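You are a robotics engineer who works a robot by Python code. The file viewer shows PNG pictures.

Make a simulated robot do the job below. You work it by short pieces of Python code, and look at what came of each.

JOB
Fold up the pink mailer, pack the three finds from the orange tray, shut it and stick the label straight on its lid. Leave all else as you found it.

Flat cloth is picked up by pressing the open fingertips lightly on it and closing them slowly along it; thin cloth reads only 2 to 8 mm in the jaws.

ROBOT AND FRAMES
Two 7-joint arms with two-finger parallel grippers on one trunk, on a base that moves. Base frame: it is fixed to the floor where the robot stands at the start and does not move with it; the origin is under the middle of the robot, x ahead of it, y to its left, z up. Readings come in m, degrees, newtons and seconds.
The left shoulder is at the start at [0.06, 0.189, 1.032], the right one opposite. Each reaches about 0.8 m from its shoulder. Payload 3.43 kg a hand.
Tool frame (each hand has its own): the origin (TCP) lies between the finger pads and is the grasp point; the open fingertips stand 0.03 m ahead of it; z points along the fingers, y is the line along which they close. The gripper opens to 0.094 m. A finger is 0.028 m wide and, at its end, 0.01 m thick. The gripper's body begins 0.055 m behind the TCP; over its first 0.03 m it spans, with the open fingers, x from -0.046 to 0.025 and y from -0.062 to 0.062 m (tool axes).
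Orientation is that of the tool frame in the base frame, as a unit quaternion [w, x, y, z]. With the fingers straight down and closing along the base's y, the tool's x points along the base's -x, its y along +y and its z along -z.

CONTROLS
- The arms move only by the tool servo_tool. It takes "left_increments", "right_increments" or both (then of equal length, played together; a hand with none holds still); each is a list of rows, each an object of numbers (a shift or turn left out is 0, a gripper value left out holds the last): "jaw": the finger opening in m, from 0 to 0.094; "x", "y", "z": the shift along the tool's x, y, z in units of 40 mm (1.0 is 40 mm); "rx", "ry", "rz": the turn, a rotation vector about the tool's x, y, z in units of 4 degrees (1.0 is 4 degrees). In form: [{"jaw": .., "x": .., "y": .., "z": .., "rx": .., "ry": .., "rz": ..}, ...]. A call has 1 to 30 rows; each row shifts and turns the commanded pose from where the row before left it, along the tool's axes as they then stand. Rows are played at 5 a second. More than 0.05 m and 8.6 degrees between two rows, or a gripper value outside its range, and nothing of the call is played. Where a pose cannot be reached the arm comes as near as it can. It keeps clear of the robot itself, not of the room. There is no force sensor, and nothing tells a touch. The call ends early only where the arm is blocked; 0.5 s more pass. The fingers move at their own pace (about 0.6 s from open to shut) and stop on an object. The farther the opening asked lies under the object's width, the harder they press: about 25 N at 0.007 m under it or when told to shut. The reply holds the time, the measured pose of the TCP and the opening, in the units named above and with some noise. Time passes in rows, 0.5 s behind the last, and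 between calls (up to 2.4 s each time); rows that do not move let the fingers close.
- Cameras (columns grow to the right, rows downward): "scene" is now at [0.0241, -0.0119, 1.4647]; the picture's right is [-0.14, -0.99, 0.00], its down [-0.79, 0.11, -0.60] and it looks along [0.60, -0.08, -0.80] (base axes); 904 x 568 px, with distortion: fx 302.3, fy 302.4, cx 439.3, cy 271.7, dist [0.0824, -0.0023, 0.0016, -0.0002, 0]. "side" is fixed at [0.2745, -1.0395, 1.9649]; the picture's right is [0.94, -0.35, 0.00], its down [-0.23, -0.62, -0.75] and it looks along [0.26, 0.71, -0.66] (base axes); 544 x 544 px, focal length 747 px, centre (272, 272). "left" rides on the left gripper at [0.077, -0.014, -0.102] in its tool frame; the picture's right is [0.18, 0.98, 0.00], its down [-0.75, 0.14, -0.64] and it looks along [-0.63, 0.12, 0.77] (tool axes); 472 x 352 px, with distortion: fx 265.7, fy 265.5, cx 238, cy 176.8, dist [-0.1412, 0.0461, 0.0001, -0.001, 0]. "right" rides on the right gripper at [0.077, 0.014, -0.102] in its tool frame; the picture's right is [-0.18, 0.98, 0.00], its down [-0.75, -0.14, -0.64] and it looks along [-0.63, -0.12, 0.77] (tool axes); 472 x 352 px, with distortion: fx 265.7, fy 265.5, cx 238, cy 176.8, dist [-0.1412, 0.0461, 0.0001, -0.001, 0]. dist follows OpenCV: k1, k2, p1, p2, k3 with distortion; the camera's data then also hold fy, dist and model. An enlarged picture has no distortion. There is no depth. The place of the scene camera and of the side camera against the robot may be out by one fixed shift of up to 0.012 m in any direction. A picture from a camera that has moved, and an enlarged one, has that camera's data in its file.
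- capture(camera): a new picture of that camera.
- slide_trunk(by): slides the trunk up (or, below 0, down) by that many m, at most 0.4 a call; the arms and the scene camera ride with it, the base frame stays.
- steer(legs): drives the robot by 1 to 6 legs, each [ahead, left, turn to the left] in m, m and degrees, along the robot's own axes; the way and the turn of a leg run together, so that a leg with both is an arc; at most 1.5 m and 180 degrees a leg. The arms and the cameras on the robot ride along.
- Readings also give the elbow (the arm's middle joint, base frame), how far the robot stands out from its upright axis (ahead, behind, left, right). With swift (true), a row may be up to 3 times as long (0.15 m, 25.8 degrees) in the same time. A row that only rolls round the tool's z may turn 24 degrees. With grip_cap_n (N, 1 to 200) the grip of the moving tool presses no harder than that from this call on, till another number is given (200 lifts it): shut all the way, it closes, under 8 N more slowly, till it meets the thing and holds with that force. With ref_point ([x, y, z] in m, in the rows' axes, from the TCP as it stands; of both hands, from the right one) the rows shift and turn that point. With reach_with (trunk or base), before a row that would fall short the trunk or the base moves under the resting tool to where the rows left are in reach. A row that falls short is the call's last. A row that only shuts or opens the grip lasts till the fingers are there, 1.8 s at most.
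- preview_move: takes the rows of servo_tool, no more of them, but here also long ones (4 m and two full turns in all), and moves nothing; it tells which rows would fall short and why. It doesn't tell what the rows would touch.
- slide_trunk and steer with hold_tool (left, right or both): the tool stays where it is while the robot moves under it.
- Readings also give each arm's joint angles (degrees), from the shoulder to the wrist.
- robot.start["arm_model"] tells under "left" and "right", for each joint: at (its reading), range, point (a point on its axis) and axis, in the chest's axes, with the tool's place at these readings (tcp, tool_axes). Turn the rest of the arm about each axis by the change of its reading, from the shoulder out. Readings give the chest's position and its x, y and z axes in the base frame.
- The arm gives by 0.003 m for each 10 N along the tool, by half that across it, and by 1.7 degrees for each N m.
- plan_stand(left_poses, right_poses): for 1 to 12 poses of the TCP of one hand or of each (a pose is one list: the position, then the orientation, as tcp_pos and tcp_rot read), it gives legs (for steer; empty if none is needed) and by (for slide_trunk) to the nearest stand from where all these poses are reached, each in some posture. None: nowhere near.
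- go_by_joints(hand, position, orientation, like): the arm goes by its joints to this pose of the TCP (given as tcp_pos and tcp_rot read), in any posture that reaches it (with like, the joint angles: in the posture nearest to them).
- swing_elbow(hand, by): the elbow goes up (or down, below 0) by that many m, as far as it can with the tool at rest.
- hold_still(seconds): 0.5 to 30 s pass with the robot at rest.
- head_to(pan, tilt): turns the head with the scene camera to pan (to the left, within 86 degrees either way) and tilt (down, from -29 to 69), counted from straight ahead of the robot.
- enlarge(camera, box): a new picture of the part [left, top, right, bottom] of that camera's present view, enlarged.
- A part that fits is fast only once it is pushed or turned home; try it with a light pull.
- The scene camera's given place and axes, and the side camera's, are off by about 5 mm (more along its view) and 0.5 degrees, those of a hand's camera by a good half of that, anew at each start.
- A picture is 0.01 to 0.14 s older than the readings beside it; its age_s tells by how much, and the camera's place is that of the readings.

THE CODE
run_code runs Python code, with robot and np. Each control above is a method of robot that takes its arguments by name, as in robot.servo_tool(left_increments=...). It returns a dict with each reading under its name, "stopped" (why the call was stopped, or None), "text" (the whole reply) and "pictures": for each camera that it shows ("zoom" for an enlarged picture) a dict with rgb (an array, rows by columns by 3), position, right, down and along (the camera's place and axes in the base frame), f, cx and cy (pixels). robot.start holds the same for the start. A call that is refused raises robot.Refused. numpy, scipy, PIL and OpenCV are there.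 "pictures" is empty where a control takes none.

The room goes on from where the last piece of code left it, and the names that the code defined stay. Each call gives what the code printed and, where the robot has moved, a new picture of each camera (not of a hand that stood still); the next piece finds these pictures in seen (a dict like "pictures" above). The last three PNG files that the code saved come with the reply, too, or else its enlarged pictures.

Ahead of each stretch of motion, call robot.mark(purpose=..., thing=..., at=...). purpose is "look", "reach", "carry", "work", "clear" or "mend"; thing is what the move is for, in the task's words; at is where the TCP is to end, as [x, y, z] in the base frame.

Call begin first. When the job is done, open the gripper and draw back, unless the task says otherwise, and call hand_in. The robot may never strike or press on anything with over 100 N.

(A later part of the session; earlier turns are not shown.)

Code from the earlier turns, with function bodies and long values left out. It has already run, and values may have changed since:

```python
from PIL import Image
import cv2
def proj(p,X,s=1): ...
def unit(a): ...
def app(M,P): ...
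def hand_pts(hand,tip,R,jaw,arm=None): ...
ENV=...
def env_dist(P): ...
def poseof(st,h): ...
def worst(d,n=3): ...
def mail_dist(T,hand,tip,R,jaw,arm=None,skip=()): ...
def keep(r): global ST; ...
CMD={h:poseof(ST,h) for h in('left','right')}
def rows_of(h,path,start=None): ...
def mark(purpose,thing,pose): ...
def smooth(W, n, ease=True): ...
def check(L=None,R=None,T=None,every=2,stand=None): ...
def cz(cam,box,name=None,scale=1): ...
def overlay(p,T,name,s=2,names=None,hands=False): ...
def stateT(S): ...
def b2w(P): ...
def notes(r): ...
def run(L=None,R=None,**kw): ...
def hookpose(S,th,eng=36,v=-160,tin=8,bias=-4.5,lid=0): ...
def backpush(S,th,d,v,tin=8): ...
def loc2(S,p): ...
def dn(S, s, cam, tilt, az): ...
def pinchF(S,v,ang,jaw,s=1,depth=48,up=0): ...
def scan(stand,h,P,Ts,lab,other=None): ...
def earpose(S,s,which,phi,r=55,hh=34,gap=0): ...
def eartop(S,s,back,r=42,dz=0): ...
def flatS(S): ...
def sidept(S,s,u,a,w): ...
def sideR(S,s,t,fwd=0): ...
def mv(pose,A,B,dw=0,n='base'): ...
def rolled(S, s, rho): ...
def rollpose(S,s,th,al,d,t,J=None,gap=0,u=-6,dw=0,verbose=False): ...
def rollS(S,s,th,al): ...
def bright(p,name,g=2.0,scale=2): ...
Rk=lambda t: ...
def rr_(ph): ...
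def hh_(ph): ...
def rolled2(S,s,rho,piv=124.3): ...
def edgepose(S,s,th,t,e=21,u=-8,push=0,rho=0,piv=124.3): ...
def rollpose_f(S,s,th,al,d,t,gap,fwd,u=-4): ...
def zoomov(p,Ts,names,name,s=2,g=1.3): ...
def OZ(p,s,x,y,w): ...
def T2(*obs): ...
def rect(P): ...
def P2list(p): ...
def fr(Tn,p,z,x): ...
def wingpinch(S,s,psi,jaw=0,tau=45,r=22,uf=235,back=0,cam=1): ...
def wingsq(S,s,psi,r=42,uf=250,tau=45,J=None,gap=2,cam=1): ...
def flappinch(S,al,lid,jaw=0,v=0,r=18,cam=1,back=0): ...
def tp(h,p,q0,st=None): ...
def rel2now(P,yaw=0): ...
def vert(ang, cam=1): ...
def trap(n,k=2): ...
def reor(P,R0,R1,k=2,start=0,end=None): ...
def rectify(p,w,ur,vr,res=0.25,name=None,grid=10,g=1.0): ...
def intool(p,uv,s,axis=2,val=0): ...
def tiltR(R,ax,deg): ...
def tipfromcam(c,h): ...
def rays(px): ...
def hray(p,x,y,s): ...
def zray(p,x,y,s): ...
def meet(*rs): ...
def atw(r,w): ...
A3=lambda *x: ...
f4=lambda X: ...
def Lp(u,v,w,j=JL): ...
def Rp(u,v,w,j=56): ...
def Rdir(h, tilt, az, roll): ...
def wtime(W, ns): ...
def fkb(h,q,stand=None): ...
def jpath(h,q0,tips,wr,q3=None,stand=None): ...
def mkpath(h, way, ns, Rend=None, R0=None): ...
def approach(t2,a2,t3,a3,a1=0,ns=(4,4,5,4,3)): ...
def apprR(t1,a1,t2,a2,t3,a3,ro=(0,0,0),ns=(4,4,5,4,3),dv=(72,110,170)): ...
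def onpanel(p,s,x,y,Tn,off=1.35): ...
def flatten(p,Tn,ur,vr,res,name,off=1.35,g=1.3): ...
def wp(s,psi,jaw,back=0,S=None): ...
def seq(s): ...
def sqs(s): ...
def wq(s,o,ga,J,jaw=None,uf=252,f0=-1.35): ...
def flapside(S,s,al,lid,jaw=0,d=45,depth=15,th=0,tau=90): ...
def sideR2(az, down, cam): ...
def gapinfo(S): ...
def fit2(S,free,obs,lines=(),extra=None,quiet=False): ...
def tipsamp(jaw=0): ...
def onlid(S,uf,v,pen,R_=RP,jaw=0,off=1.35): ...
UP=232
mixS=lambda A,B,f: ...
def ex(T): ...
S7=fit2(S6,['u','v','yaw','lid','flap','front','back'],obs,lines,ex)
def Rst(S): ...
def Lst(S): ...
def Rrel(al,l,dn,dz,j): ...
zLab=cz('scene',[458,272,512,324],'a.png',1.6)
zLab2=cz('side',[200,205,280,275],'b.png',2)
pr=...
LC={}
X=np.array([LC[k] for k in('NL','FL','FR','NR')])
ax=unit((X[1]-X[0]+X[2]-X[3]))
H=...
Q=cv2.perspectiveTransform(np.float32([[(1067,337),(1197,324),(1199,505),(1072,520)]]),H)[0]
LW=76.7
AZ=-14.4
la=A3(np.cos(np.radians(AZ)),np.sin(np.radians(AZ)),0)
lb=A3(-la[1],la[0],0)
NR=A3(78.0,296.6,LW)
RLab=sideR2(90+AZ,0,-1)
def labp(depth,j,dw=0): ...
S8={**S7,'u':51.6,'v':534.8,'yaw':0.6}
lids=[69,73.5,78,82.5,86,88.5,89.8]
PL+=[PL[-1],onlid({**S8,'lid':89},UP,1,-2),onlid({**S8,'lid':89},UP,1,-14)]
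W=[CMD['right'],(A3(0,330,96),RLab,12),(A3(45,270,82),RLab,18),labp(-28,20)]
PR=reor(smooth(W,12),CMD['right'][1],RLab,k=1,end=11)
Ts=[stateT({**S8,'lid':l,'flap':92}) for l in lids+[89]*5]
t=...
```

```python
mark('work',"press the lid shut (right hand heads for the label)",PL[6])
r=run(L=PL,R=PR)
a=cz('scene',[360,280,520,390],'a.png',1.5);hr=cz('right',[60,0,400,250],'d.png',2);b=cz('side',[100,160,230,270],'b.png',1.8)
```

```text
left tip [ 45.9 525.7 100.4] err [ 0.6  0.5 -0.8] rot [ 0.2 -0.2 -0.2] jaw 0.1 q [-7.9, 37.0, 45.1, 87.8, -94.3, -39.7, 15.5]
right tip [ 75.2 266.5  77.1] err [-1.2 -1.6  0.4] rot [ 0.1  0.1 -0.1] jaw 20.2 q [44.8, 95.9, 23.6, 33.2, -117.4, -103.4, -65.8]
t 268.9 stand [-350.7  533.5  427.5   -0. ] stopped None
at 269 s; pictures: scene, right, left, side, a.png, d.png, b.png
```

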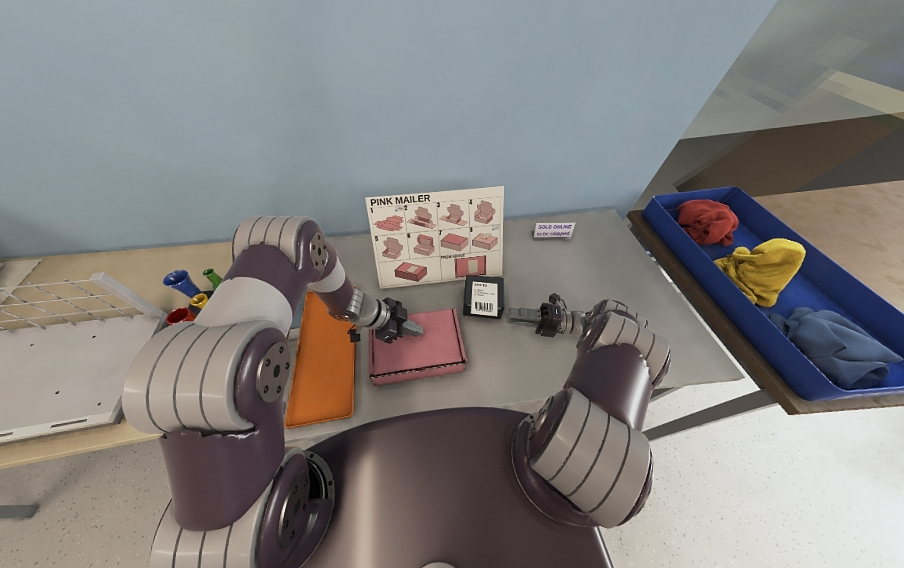

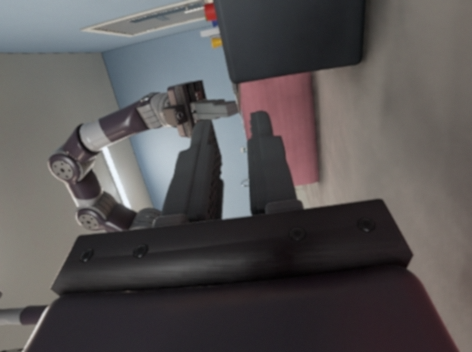

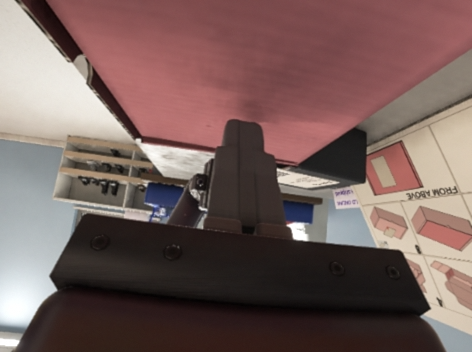

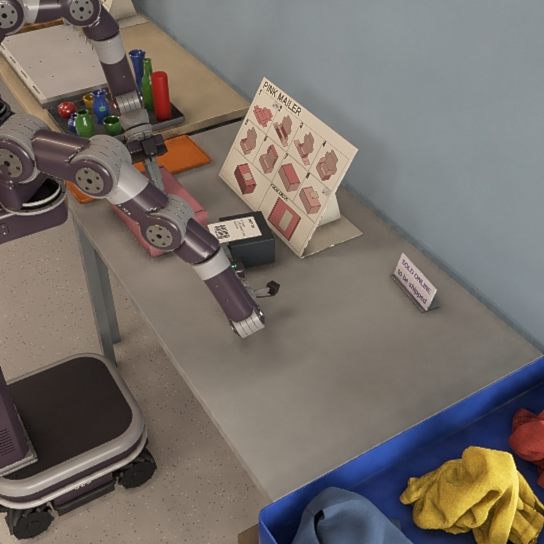

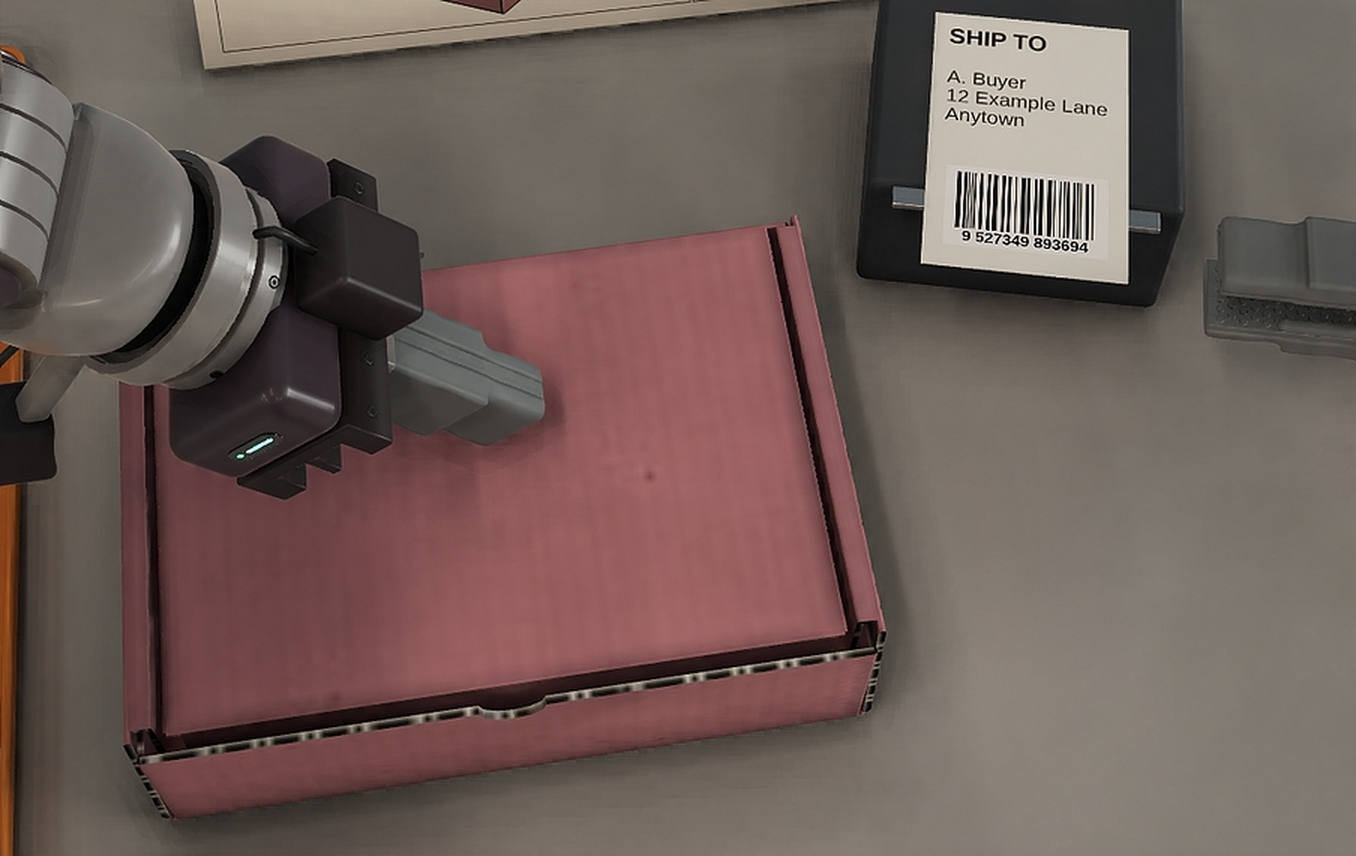

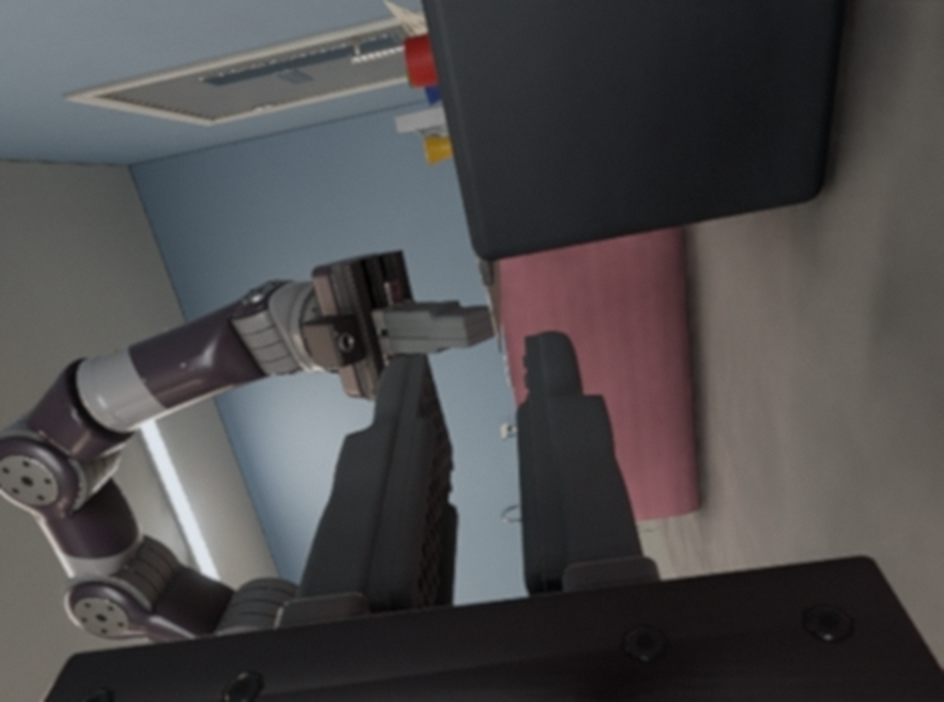

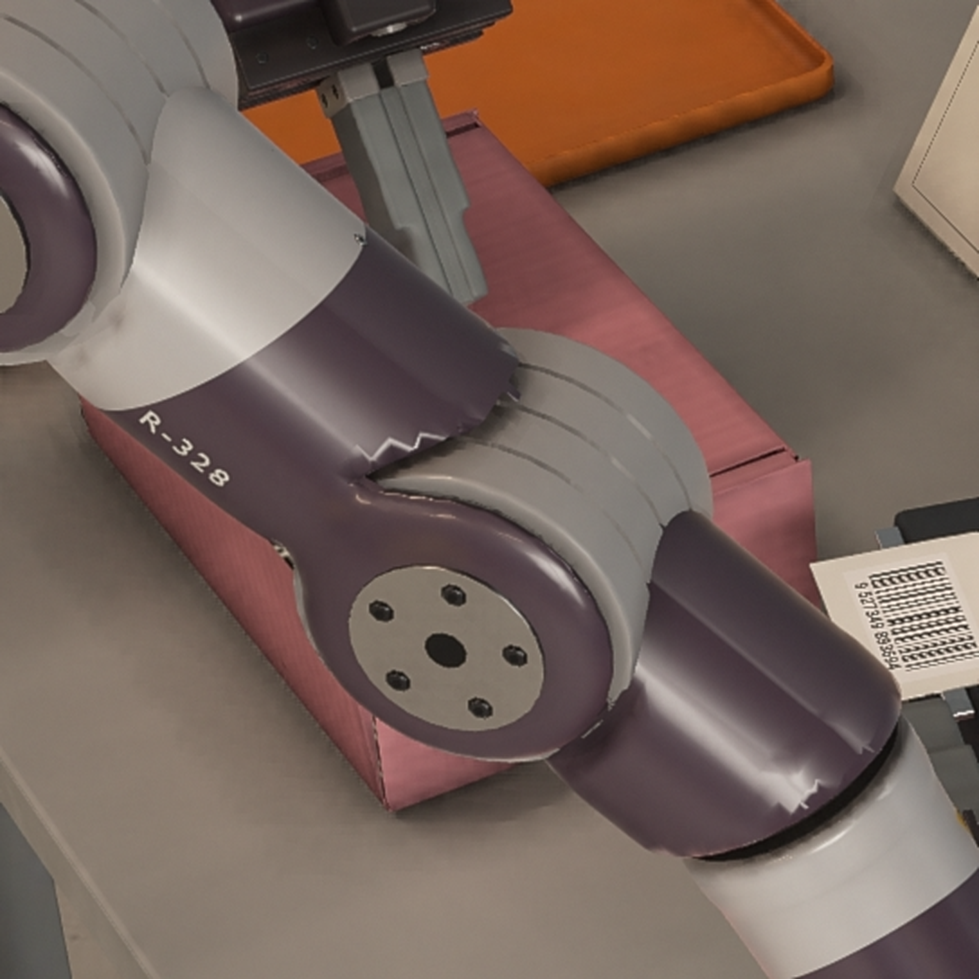

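```python
hl=cz('left',[0,0,472,352],None)
obs=[(a,1.5,1,[('lid',311,112.5,0,167,737),('lid',311,-112.5,0,843,633),('lid',156.5,-112.5,-1.35,764,227),('base',-79.5,123,0,169,817),('base',-79.5,-123,0,865,712)]),
     (b,1.8,0.7,[('base',-79.5,-123,0,390,808),('lid',156.5,-112.5,-1.35,781,446),('lid',156.5,112.5,-1.35,481,124)])]
lines=[(a,1.5,1,'front',(-156.5,121,0),(-156.5,-121,0),[(200,752),(400,721),(650,683),(820,659)]),
       (a,1.5,1,'lid',(156.5,112,-1.35),(156.5,-112,-1.35),[(440,267),(750,228)]),
       (a,1.5,1,'lid',(312.3,112,-0.5),(312.3,-112,-0.5),[(200,733),(500,686),(800,641)])]
S9=fit2({**S8,'lid':89,'flap':90},['u','v','yaw','lid','front','back'],obs,lines)
T9=stateT(S9)
overlay(a,T9,'a.png',1.5,['lid','front','spR','spL']);overlay(hl,T9,'c.png',2,['lid','front','spR'])
im=np.ascontiguousarray(cv2.resize(hr['rgb'],None,fx=2,fy=2,interpolation=cv2.INTER_CUBIC))
for q in proj(hr,b2w(np.array([LC[k] for k in('NL','FL','FR','NR','barR_front','barR_back')])),2): cv2.circle(im,(int(q[0]),int(q[1])),3,(0,255,0),1)
Image.fromarray(np.clip(im*1.4,0,255).astype(np.uint8)[100:550,300:750]).resize((1000,1000),Image.BICUBIC).save('d.png')
```

```text
{'u': 38.1, 'v': 537.1, 'yaw': 1.0, 'lid': 90.5, 'front': 85.4, 'back': 91.3} 
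 res [-3 -2  1  0 -1 -1  0  1 -3 -1  1  4  4  2  2  5  0  1  1 -1  2  0  0  2  2]
at 269 s; pictures: a.png, c.png, d.png
```

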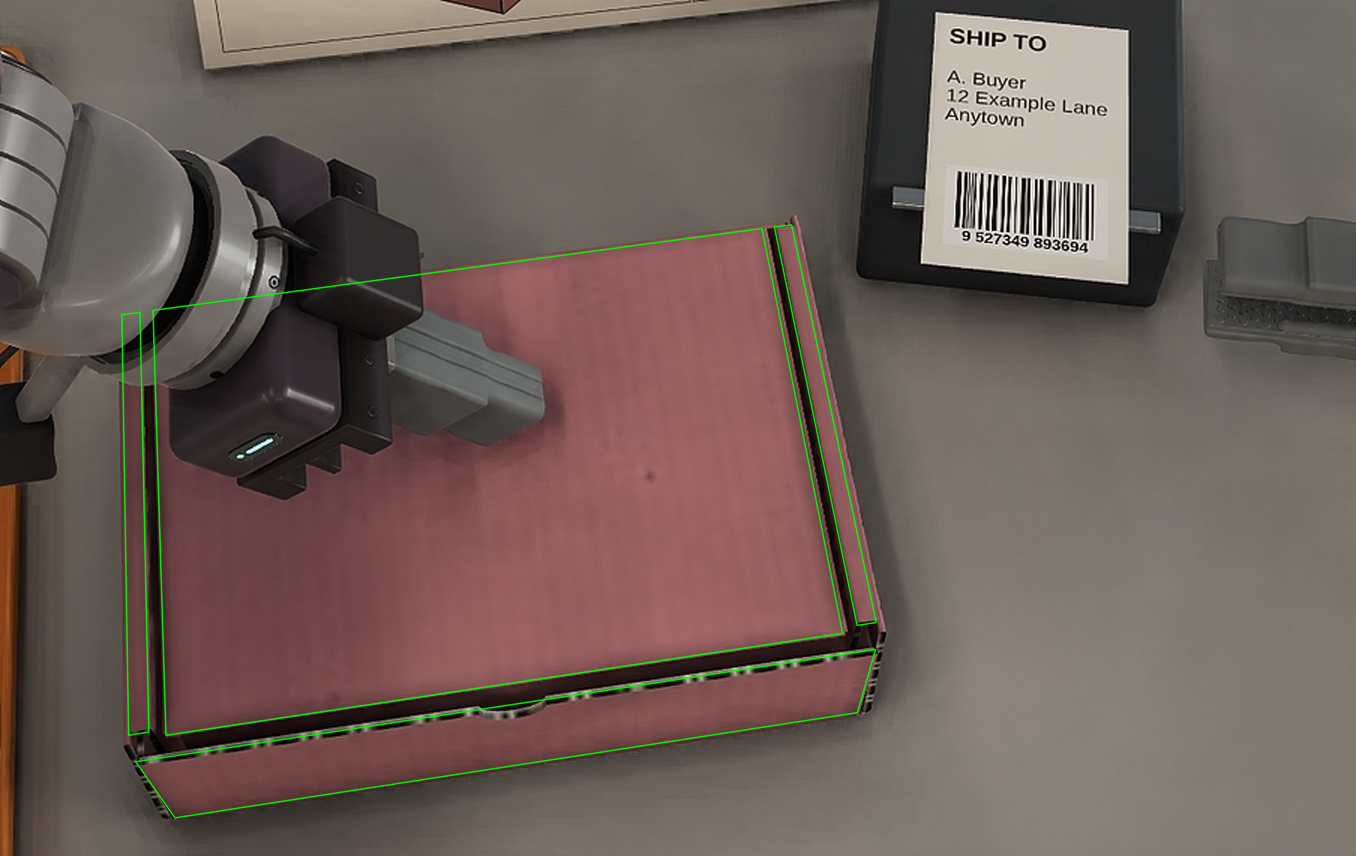

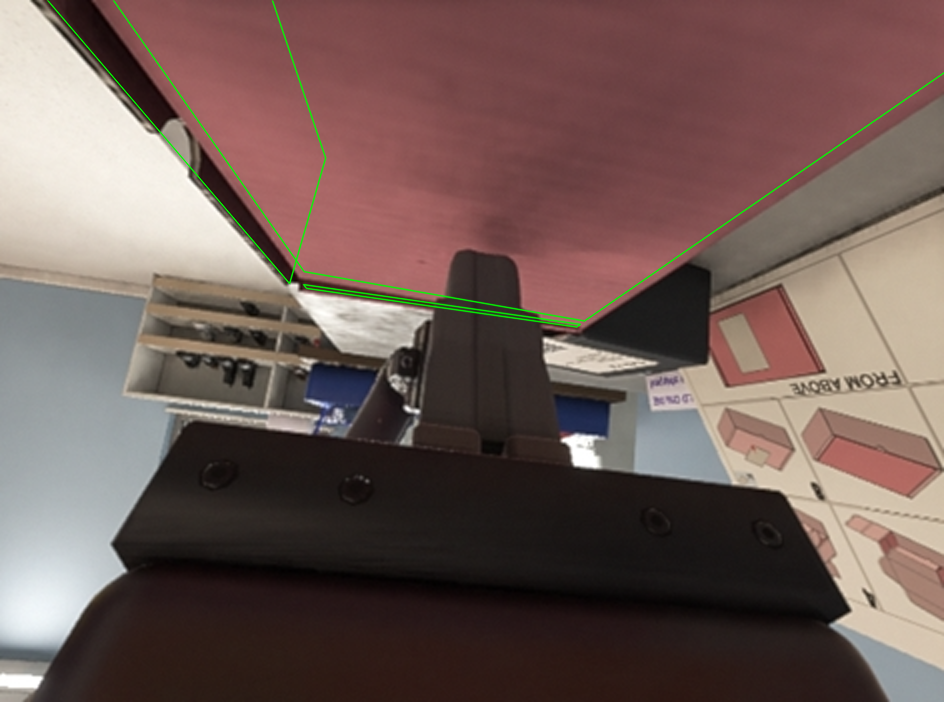

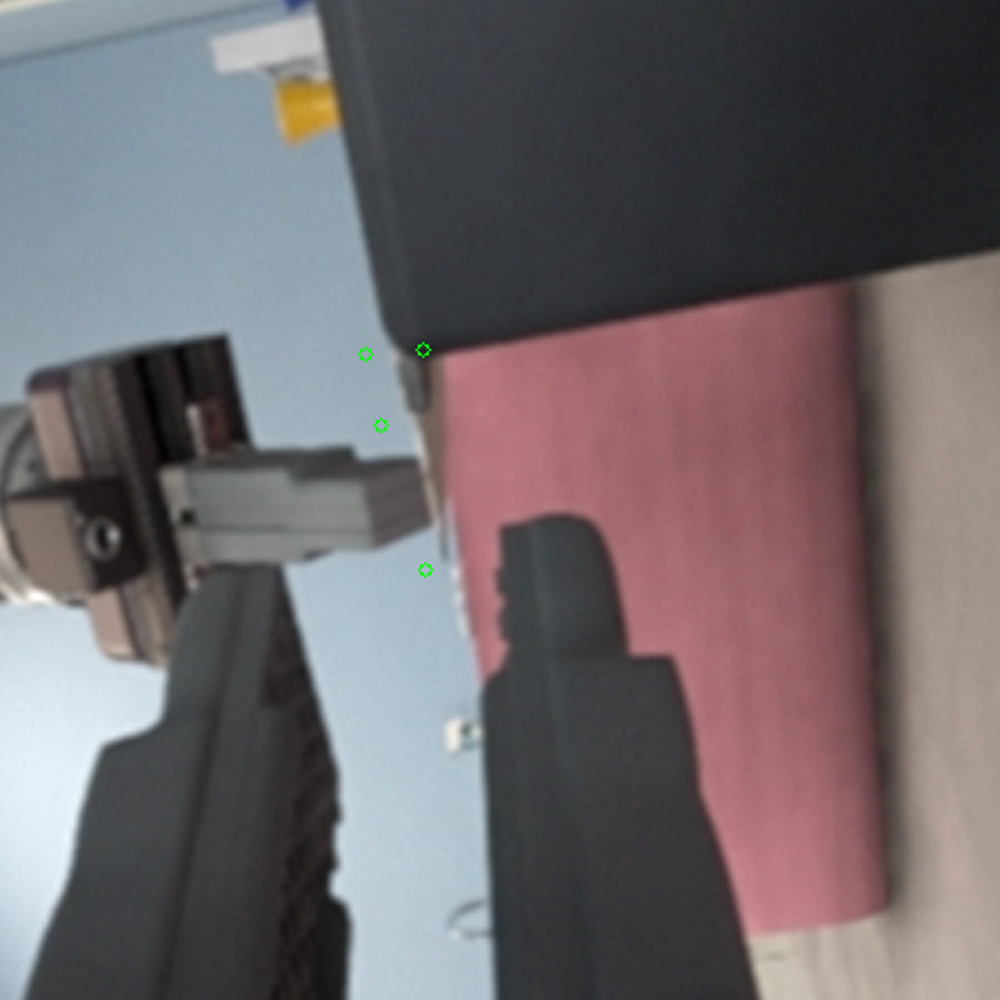

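```python
MC={**S9,'flap':90}
PR=[labp(-10,20,-2),labp(10,16,-2.2),labp(18,12,-2.2),labp(18,12,-2.2),labp(18,0,-2.2)]
Lw=onlid(MC,232,52,-30)
PL=smooth([CMD['left'],Lw],4)
mark('reach','shipping label',PR[-1])
r=run(L=PL,R=PR)
a=cz('scene',[440,270,540,335],'a.png',1.3);hr=cz('right',[120,20,360,220],'d.png',2)
```

```text
left tip [ 30.  576.6 116.8] err [ 0.  -1.9  1.7] rot [ 0.2 -0.1 -0.2] jaw 0.1 q [0.8, 32.7, 45.8, 93.5, -100.2, -40.7, 12.0]
right tip [ 86.4 311.4  75.1] err [-1.4 -1.3  0.6] rot [ 0.1 -0.4 -0. ] jaw 0.1 q [39.3, 91.8, 28.7, 37.2, -113.1, -99.3, -70.1]
t 270.6 stand [-350.3  533.9  428.6   -0. ] stopped None
at 271 s; pictures: scene, right, left, side, a.png, d.png
```

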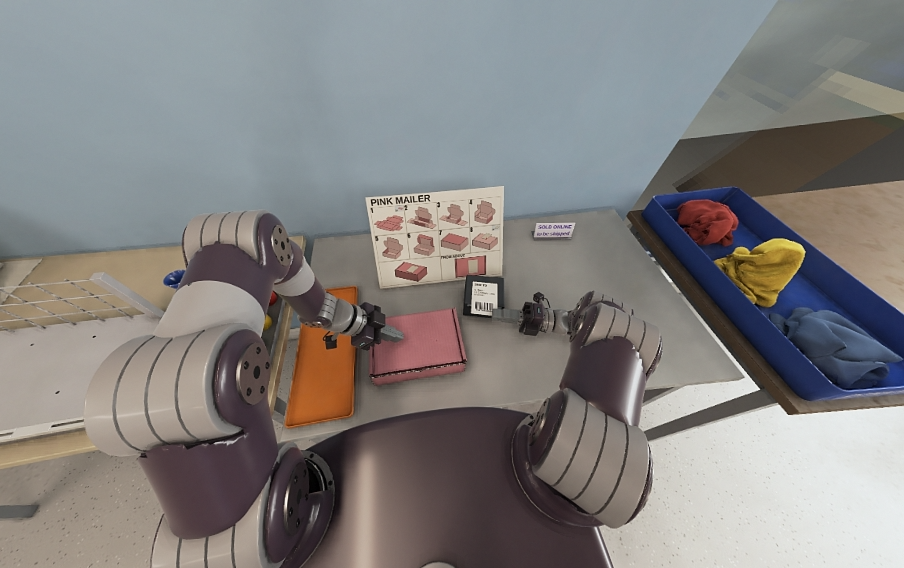

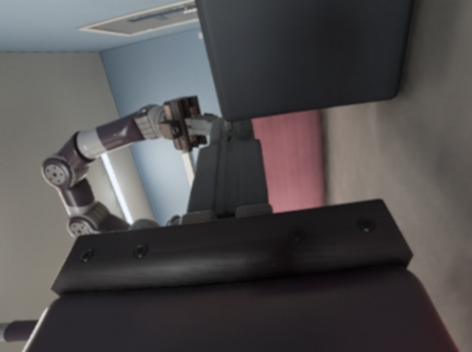

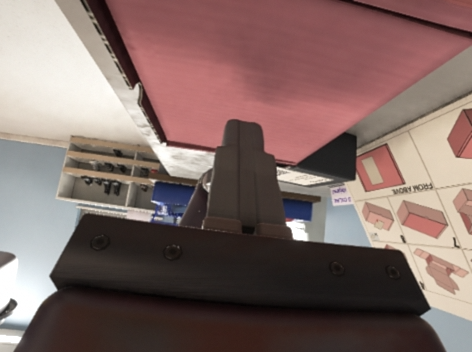

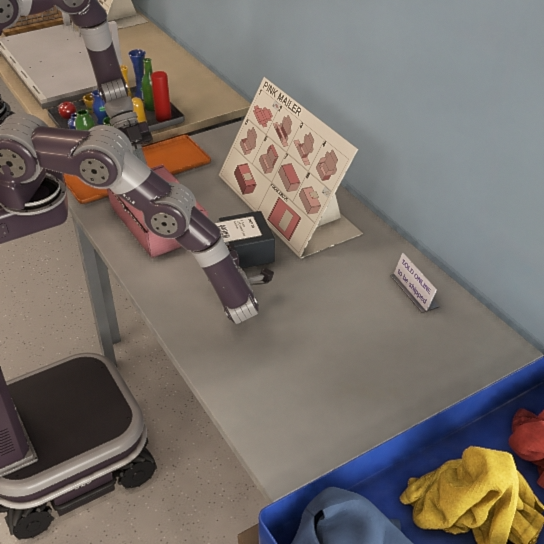

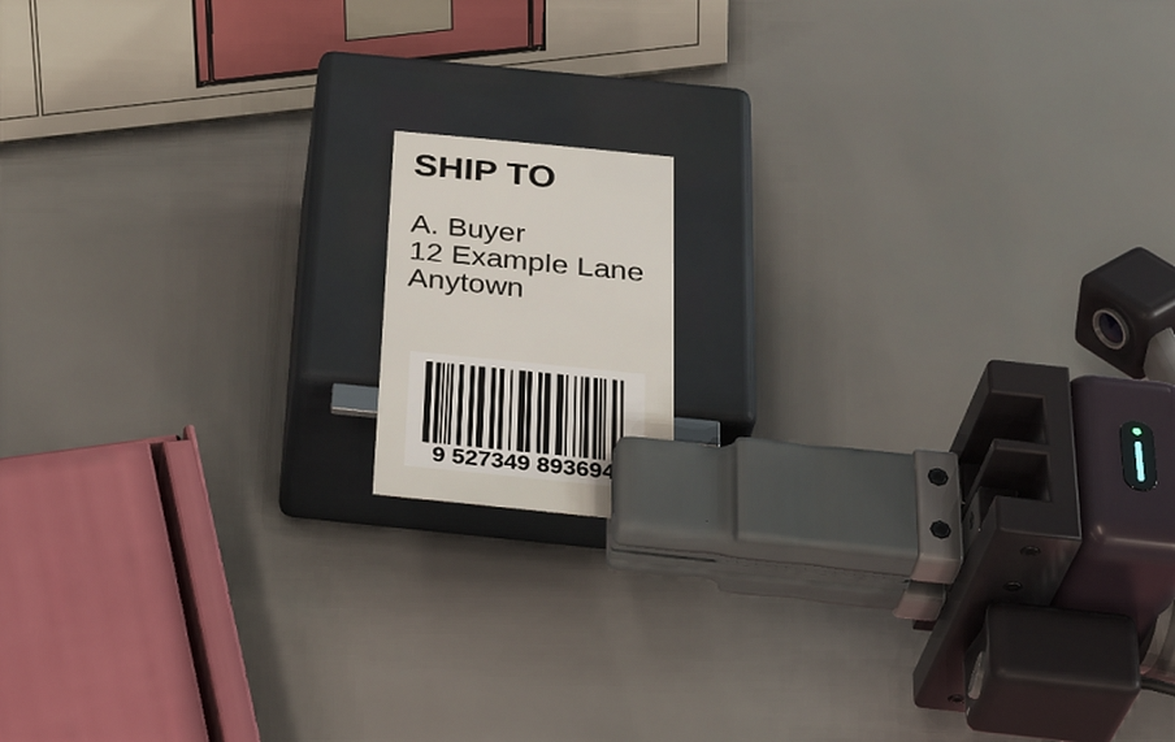

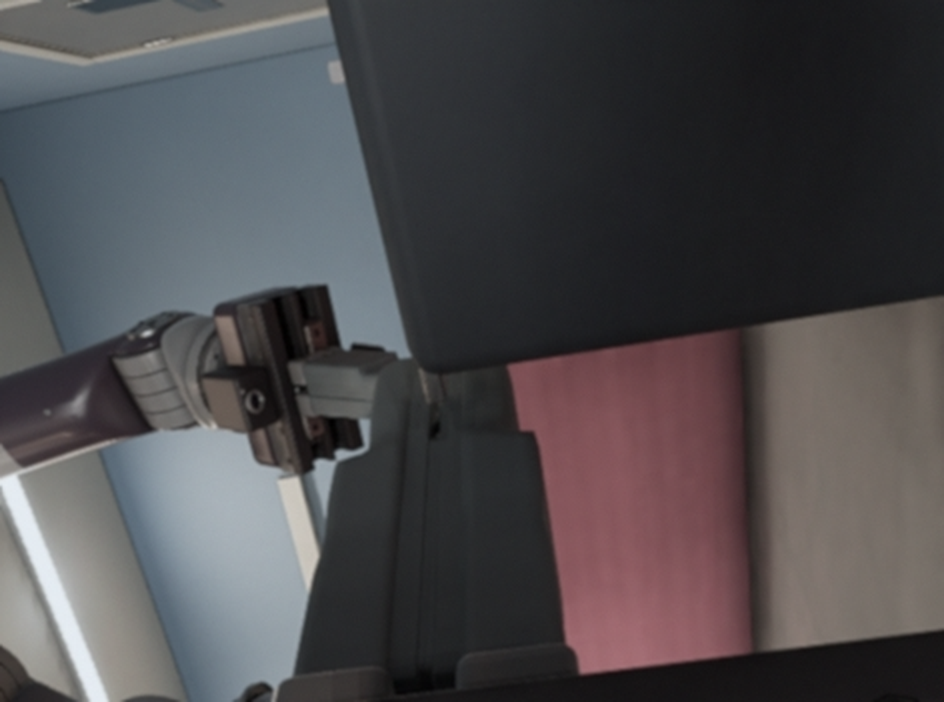

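```python
p0=CMD['right']
PR=[(p0[0]-la*d+[0,0,h_],p0[1],0) for d,h_ in((2,2),(7,7),(14,16),(20,26))]
mark('carry','shipping label to the lid',PR[-1])
r=run(R=PR)
a=cz('scene',[430,265,540,340],'a.png',1.3);hr=cz('right',[60,0,400,250],'d.png',2);b=cz('side',[190,190,290,290],'b.png',1.5)
```

```text
left tip [ 30.4 577.  117. ] err [ 0.4 -1.5  1.8] rot [ 0.2 -0.2 -0.2] jaw 0.1 q [0.9, 32.7, 45.7, 93.5, -100.3, -40.8, 12.1]
right tip [ 68.2 319.   99.6] err [-0.3  1.4 -0.9] rot [-0.1 -0.1 -0.2] jaw 0.1 q [40.4, 80.5, 36.6, 46.2, -114.9, -97.1, -75.1]
t 271.9 stand [-349.9  533.9  428.5   -0. ] stopped None
at 272 s; pictures: scene, right, side, a.png, d.png, b.png
```

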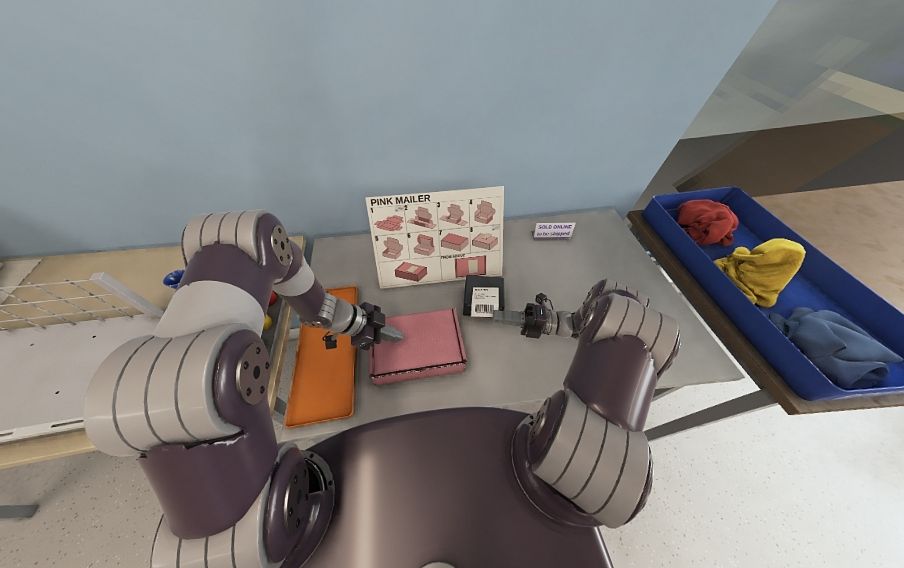

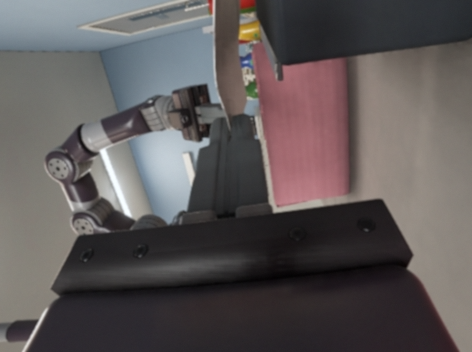

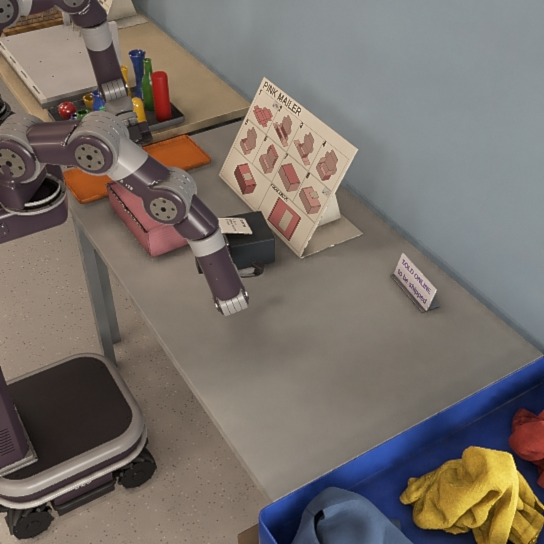

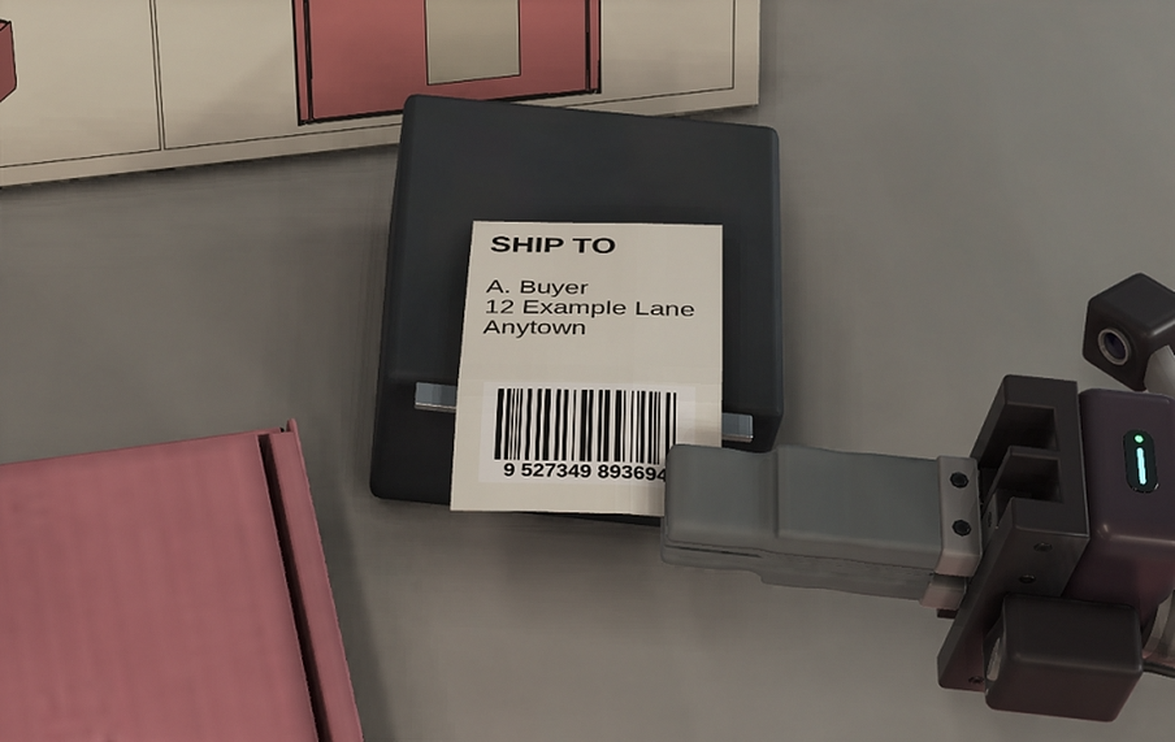

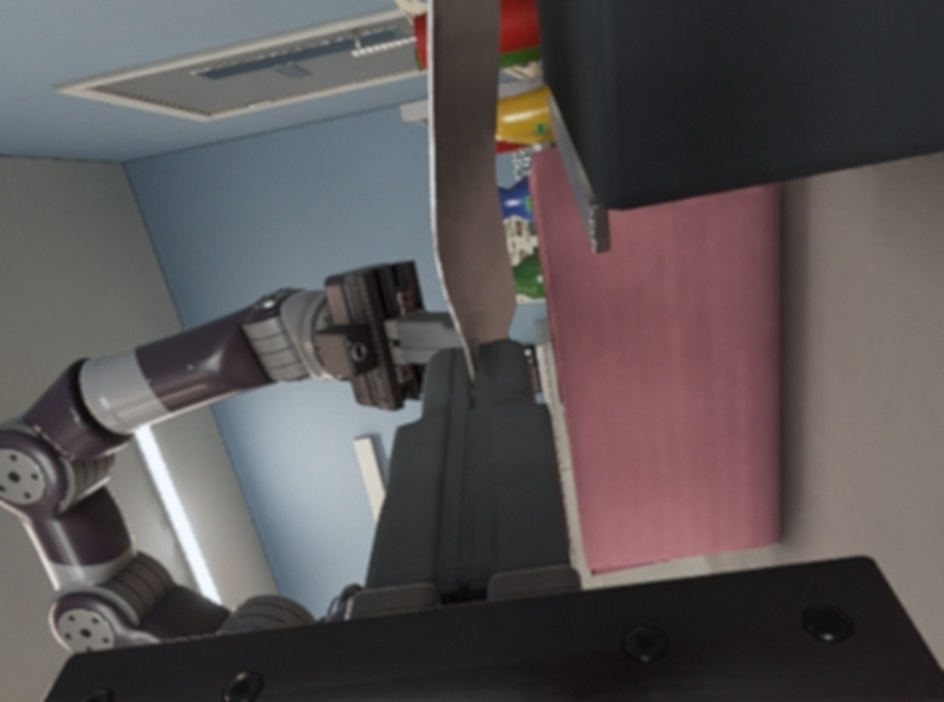

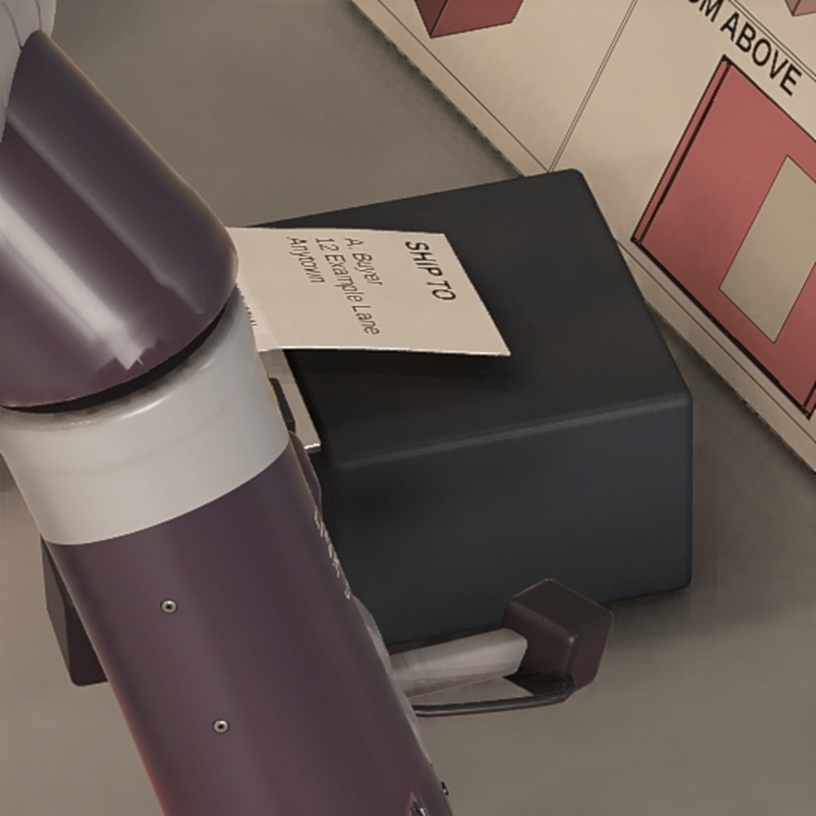

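```python
tipR,RRm,_=poseof(ST,'right')
for k,(p,q) in {'FL':((472,221),(443,233)),'FR':((722,224),(511,355)),'S':((491,244),(412,241)),'e':((694,311),(376,333)),'Aend':((484,333),(290,238))}.items():
    X,e=meet(zray(a,*p,1.3),zray(b,*q,1.5));print(k,X,e,'rel',np.round([(X-tipR)@la,(X-tipR)@lb,(X-tipR)[2]],1))
X,e=meet(zray(a,450,511,1.3),zray(hr,513,340,2));print('NL',X,e,np.round([(X-tipR)@la,(X-tipR)@lb,(X-tipR)[2]],1))
for nm,p in(('NL',(450,511)),('Nfinger',(664,516)),('Rfinger',(721,446)),('Rmid',(722,350))):
    for w in(tipR[2],tipR[2]-6):
        X=atw(zray(a,*p,1.3),w);print(nm,round(w),np.round([(X-tipR)@la,(X-tipR)@lb],1))
hl=cz('left',[230,100,400,230],'c.png',2)
```

```text
FL [185.3 345.8  77. ] [0.3, 0.3] rel [106.8  55.1 -22.6]
FR [166.7 272.5  87.4] [0.0, 0.0] rel [107.  -20.5 -12.2]
S [173.2 342.7  81. ] [0.0, 0.0] rel [ 95.8  49.1 -18.6]
e [132.4 291.4  96.4] [0.7, 0.7] rel [ 69.1 -10.8  -3.2]
Aend [137.5 353.1  89. ] [0.5, 0.5] rel [ 58.7  50.3 -10.6]
NL [ 71.4 376.   95.3] [4.1, 4.1] [-11.1  56.   -4.3]
NL 100 [-9.  57.7]
NL 94 [-5.6 57.4]
Nfinger 100 [-3.6 -2.2]
Nfinger 94 [-0.2 -3.1]
Rfinger 100 [ 20.9 -18.2]
Rfinger 94 [ 24.5 -19.1]
Rmid 100 [ 53.4 -18.6]
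Rmid 94 [ 57.4 -19.5]
at 272 s; pictures: c.png
```

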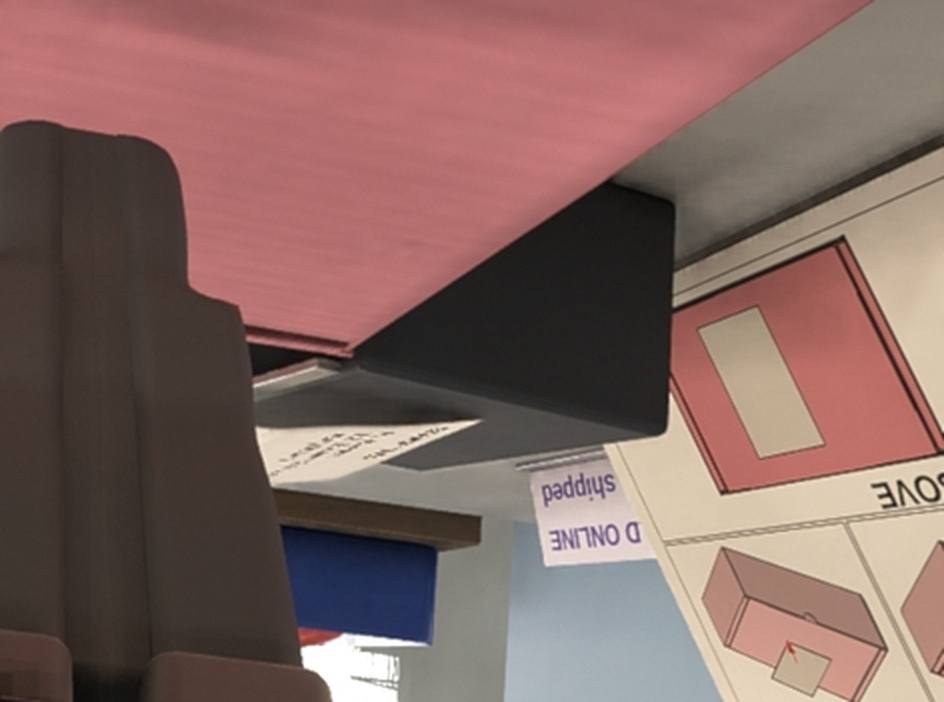

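```python
TC=stateT(MC)
def labtarget(T):
    Tn=T['lid']; f=lambda uf,v: app(Tn,A3(uf,v,-1.35))
    return {'NL':f(233.75+57,-20.3+38.1),'FL':f(233.75-57,-20.3+38.1),'FR':f(233.75-57,-20.3-38.1),'NR':f(233.75+57,-20.3-38.1)}
TG=labtarget(TC);print({k:v.round(1) for k,v in TG.items()})
yaw=MC['yaw'];ea=A3(np.cos(np.radians(yaw)),np.sin(np.radians(yaw)),0);eb=A3(-ea[1],ea[0],0)
RPl=sideR2(90+yaw+1,12,-1)
fin=TG['NR']+4.5*ea+19*eb
hov=(A3(fin[0],fin[1],140),RPl,0)
W=[CMD['right'],(A3(52,335,130),sideR2(78,0,-1),0),(A3(15,410,142),sideR2(85,4,-1),0),hov]
PR=smooth(W,11)
IK=check(R=PR,T=TC,every=2)
low=(A3(fin[0],fin[1],90),sideR2(90+yaw+1,15,-1),0)
print(worst(mail_dist(TC,'right',*low),4),worst(env_dist(hand_pts('right',*low)),3))
t=robot.preview_move(right_increments=rows_of('right',PR+[low]))['text'];print(t)
if 'every row' in t:
    mark('carry','shipping label to the lid',low)
    r=run(R=PR)
a=cz('scene',[370,290,490,380],'a.png',1.5);hr=cz('right',[60,0,400,250],'d.png',2);hl=cz('left',[100,0,440,250],'c.png',2);b=cz('side',[120,150,240,270],None)
```

```text
{'NL': array([-18.7, 553.9,  76.2]), 'FL': array([ 95.2, 555.8,  79.7]), 'FR': array([ 96.6, 479.7,  79.7]), 'NR': array([-17.4, 477.7,  76.2])}
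right maxstep (np.float64(32.1), np.float64(3.4))
 0 | L lid/f+:30 wingL/f+:65 | R [  40   79   37   48 -115  -97  -75] e0 label:17 outR/f+:92 spR/f+:92 | hh f+:244
 2 | L lid/f+:30 wingL/f+:65 | R [  39   72   40   55 -117  -96  -78] e0 label:41 outR/f+:86 spR/f+:86 | hh f+:230
 4 | L lid/f+:30 wingL/f+:65 | R [  35   64   46   63 -117  -91  -84] e0 label:39 outR/f+:60 spR/f+:60 | hh f-:187
 6 | L lid/f+:30 wingL/f+:65 | R [  26   56   51   71 -114  -84  -88] e0 label:46 outR/F+:50 spR/F+:50 | hh f-:133
 8 | L lid/f+:30 wingL/f+:65 | R [  19   51   54   75 -110  -80  -90] e0 label:53 outR/body:37 spR/body:37 | hh f-:93
10 | L lid/f+:30 wingL/f+:65 | R [  15   50   54   77 -107  -78  -91] e0 label:56 outR/body:26 spR/body:26 | hh f-:75
lid/f+:5 outR/body:6 spR/body:6 earFR/body:9 label:13 printer:18 table:59
every row is in reach
left tip [ 29.6 577.5 116. ] err [-0.4 -1.   0.8] rot [ 0.2 -0.2 -0.2] jaw 0.1 q [0.9, 32.7, 45.7, 93.5, -100.3, -40.7, 12.0]
right tip [-13.9 498.  141.6] err [-0.7  1.2  1.6] rot [0.  0.2 0.2] jaw 0.1 q [15.3, 47.3, 57.3, 75.7, -107.5, -77.8, -90.0]
t 274.6 stand [-349.6  535.   427.7   -0. ] stopped None
at 275 s; pictures: scene, right, side, a.png, d.png, c.png
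```

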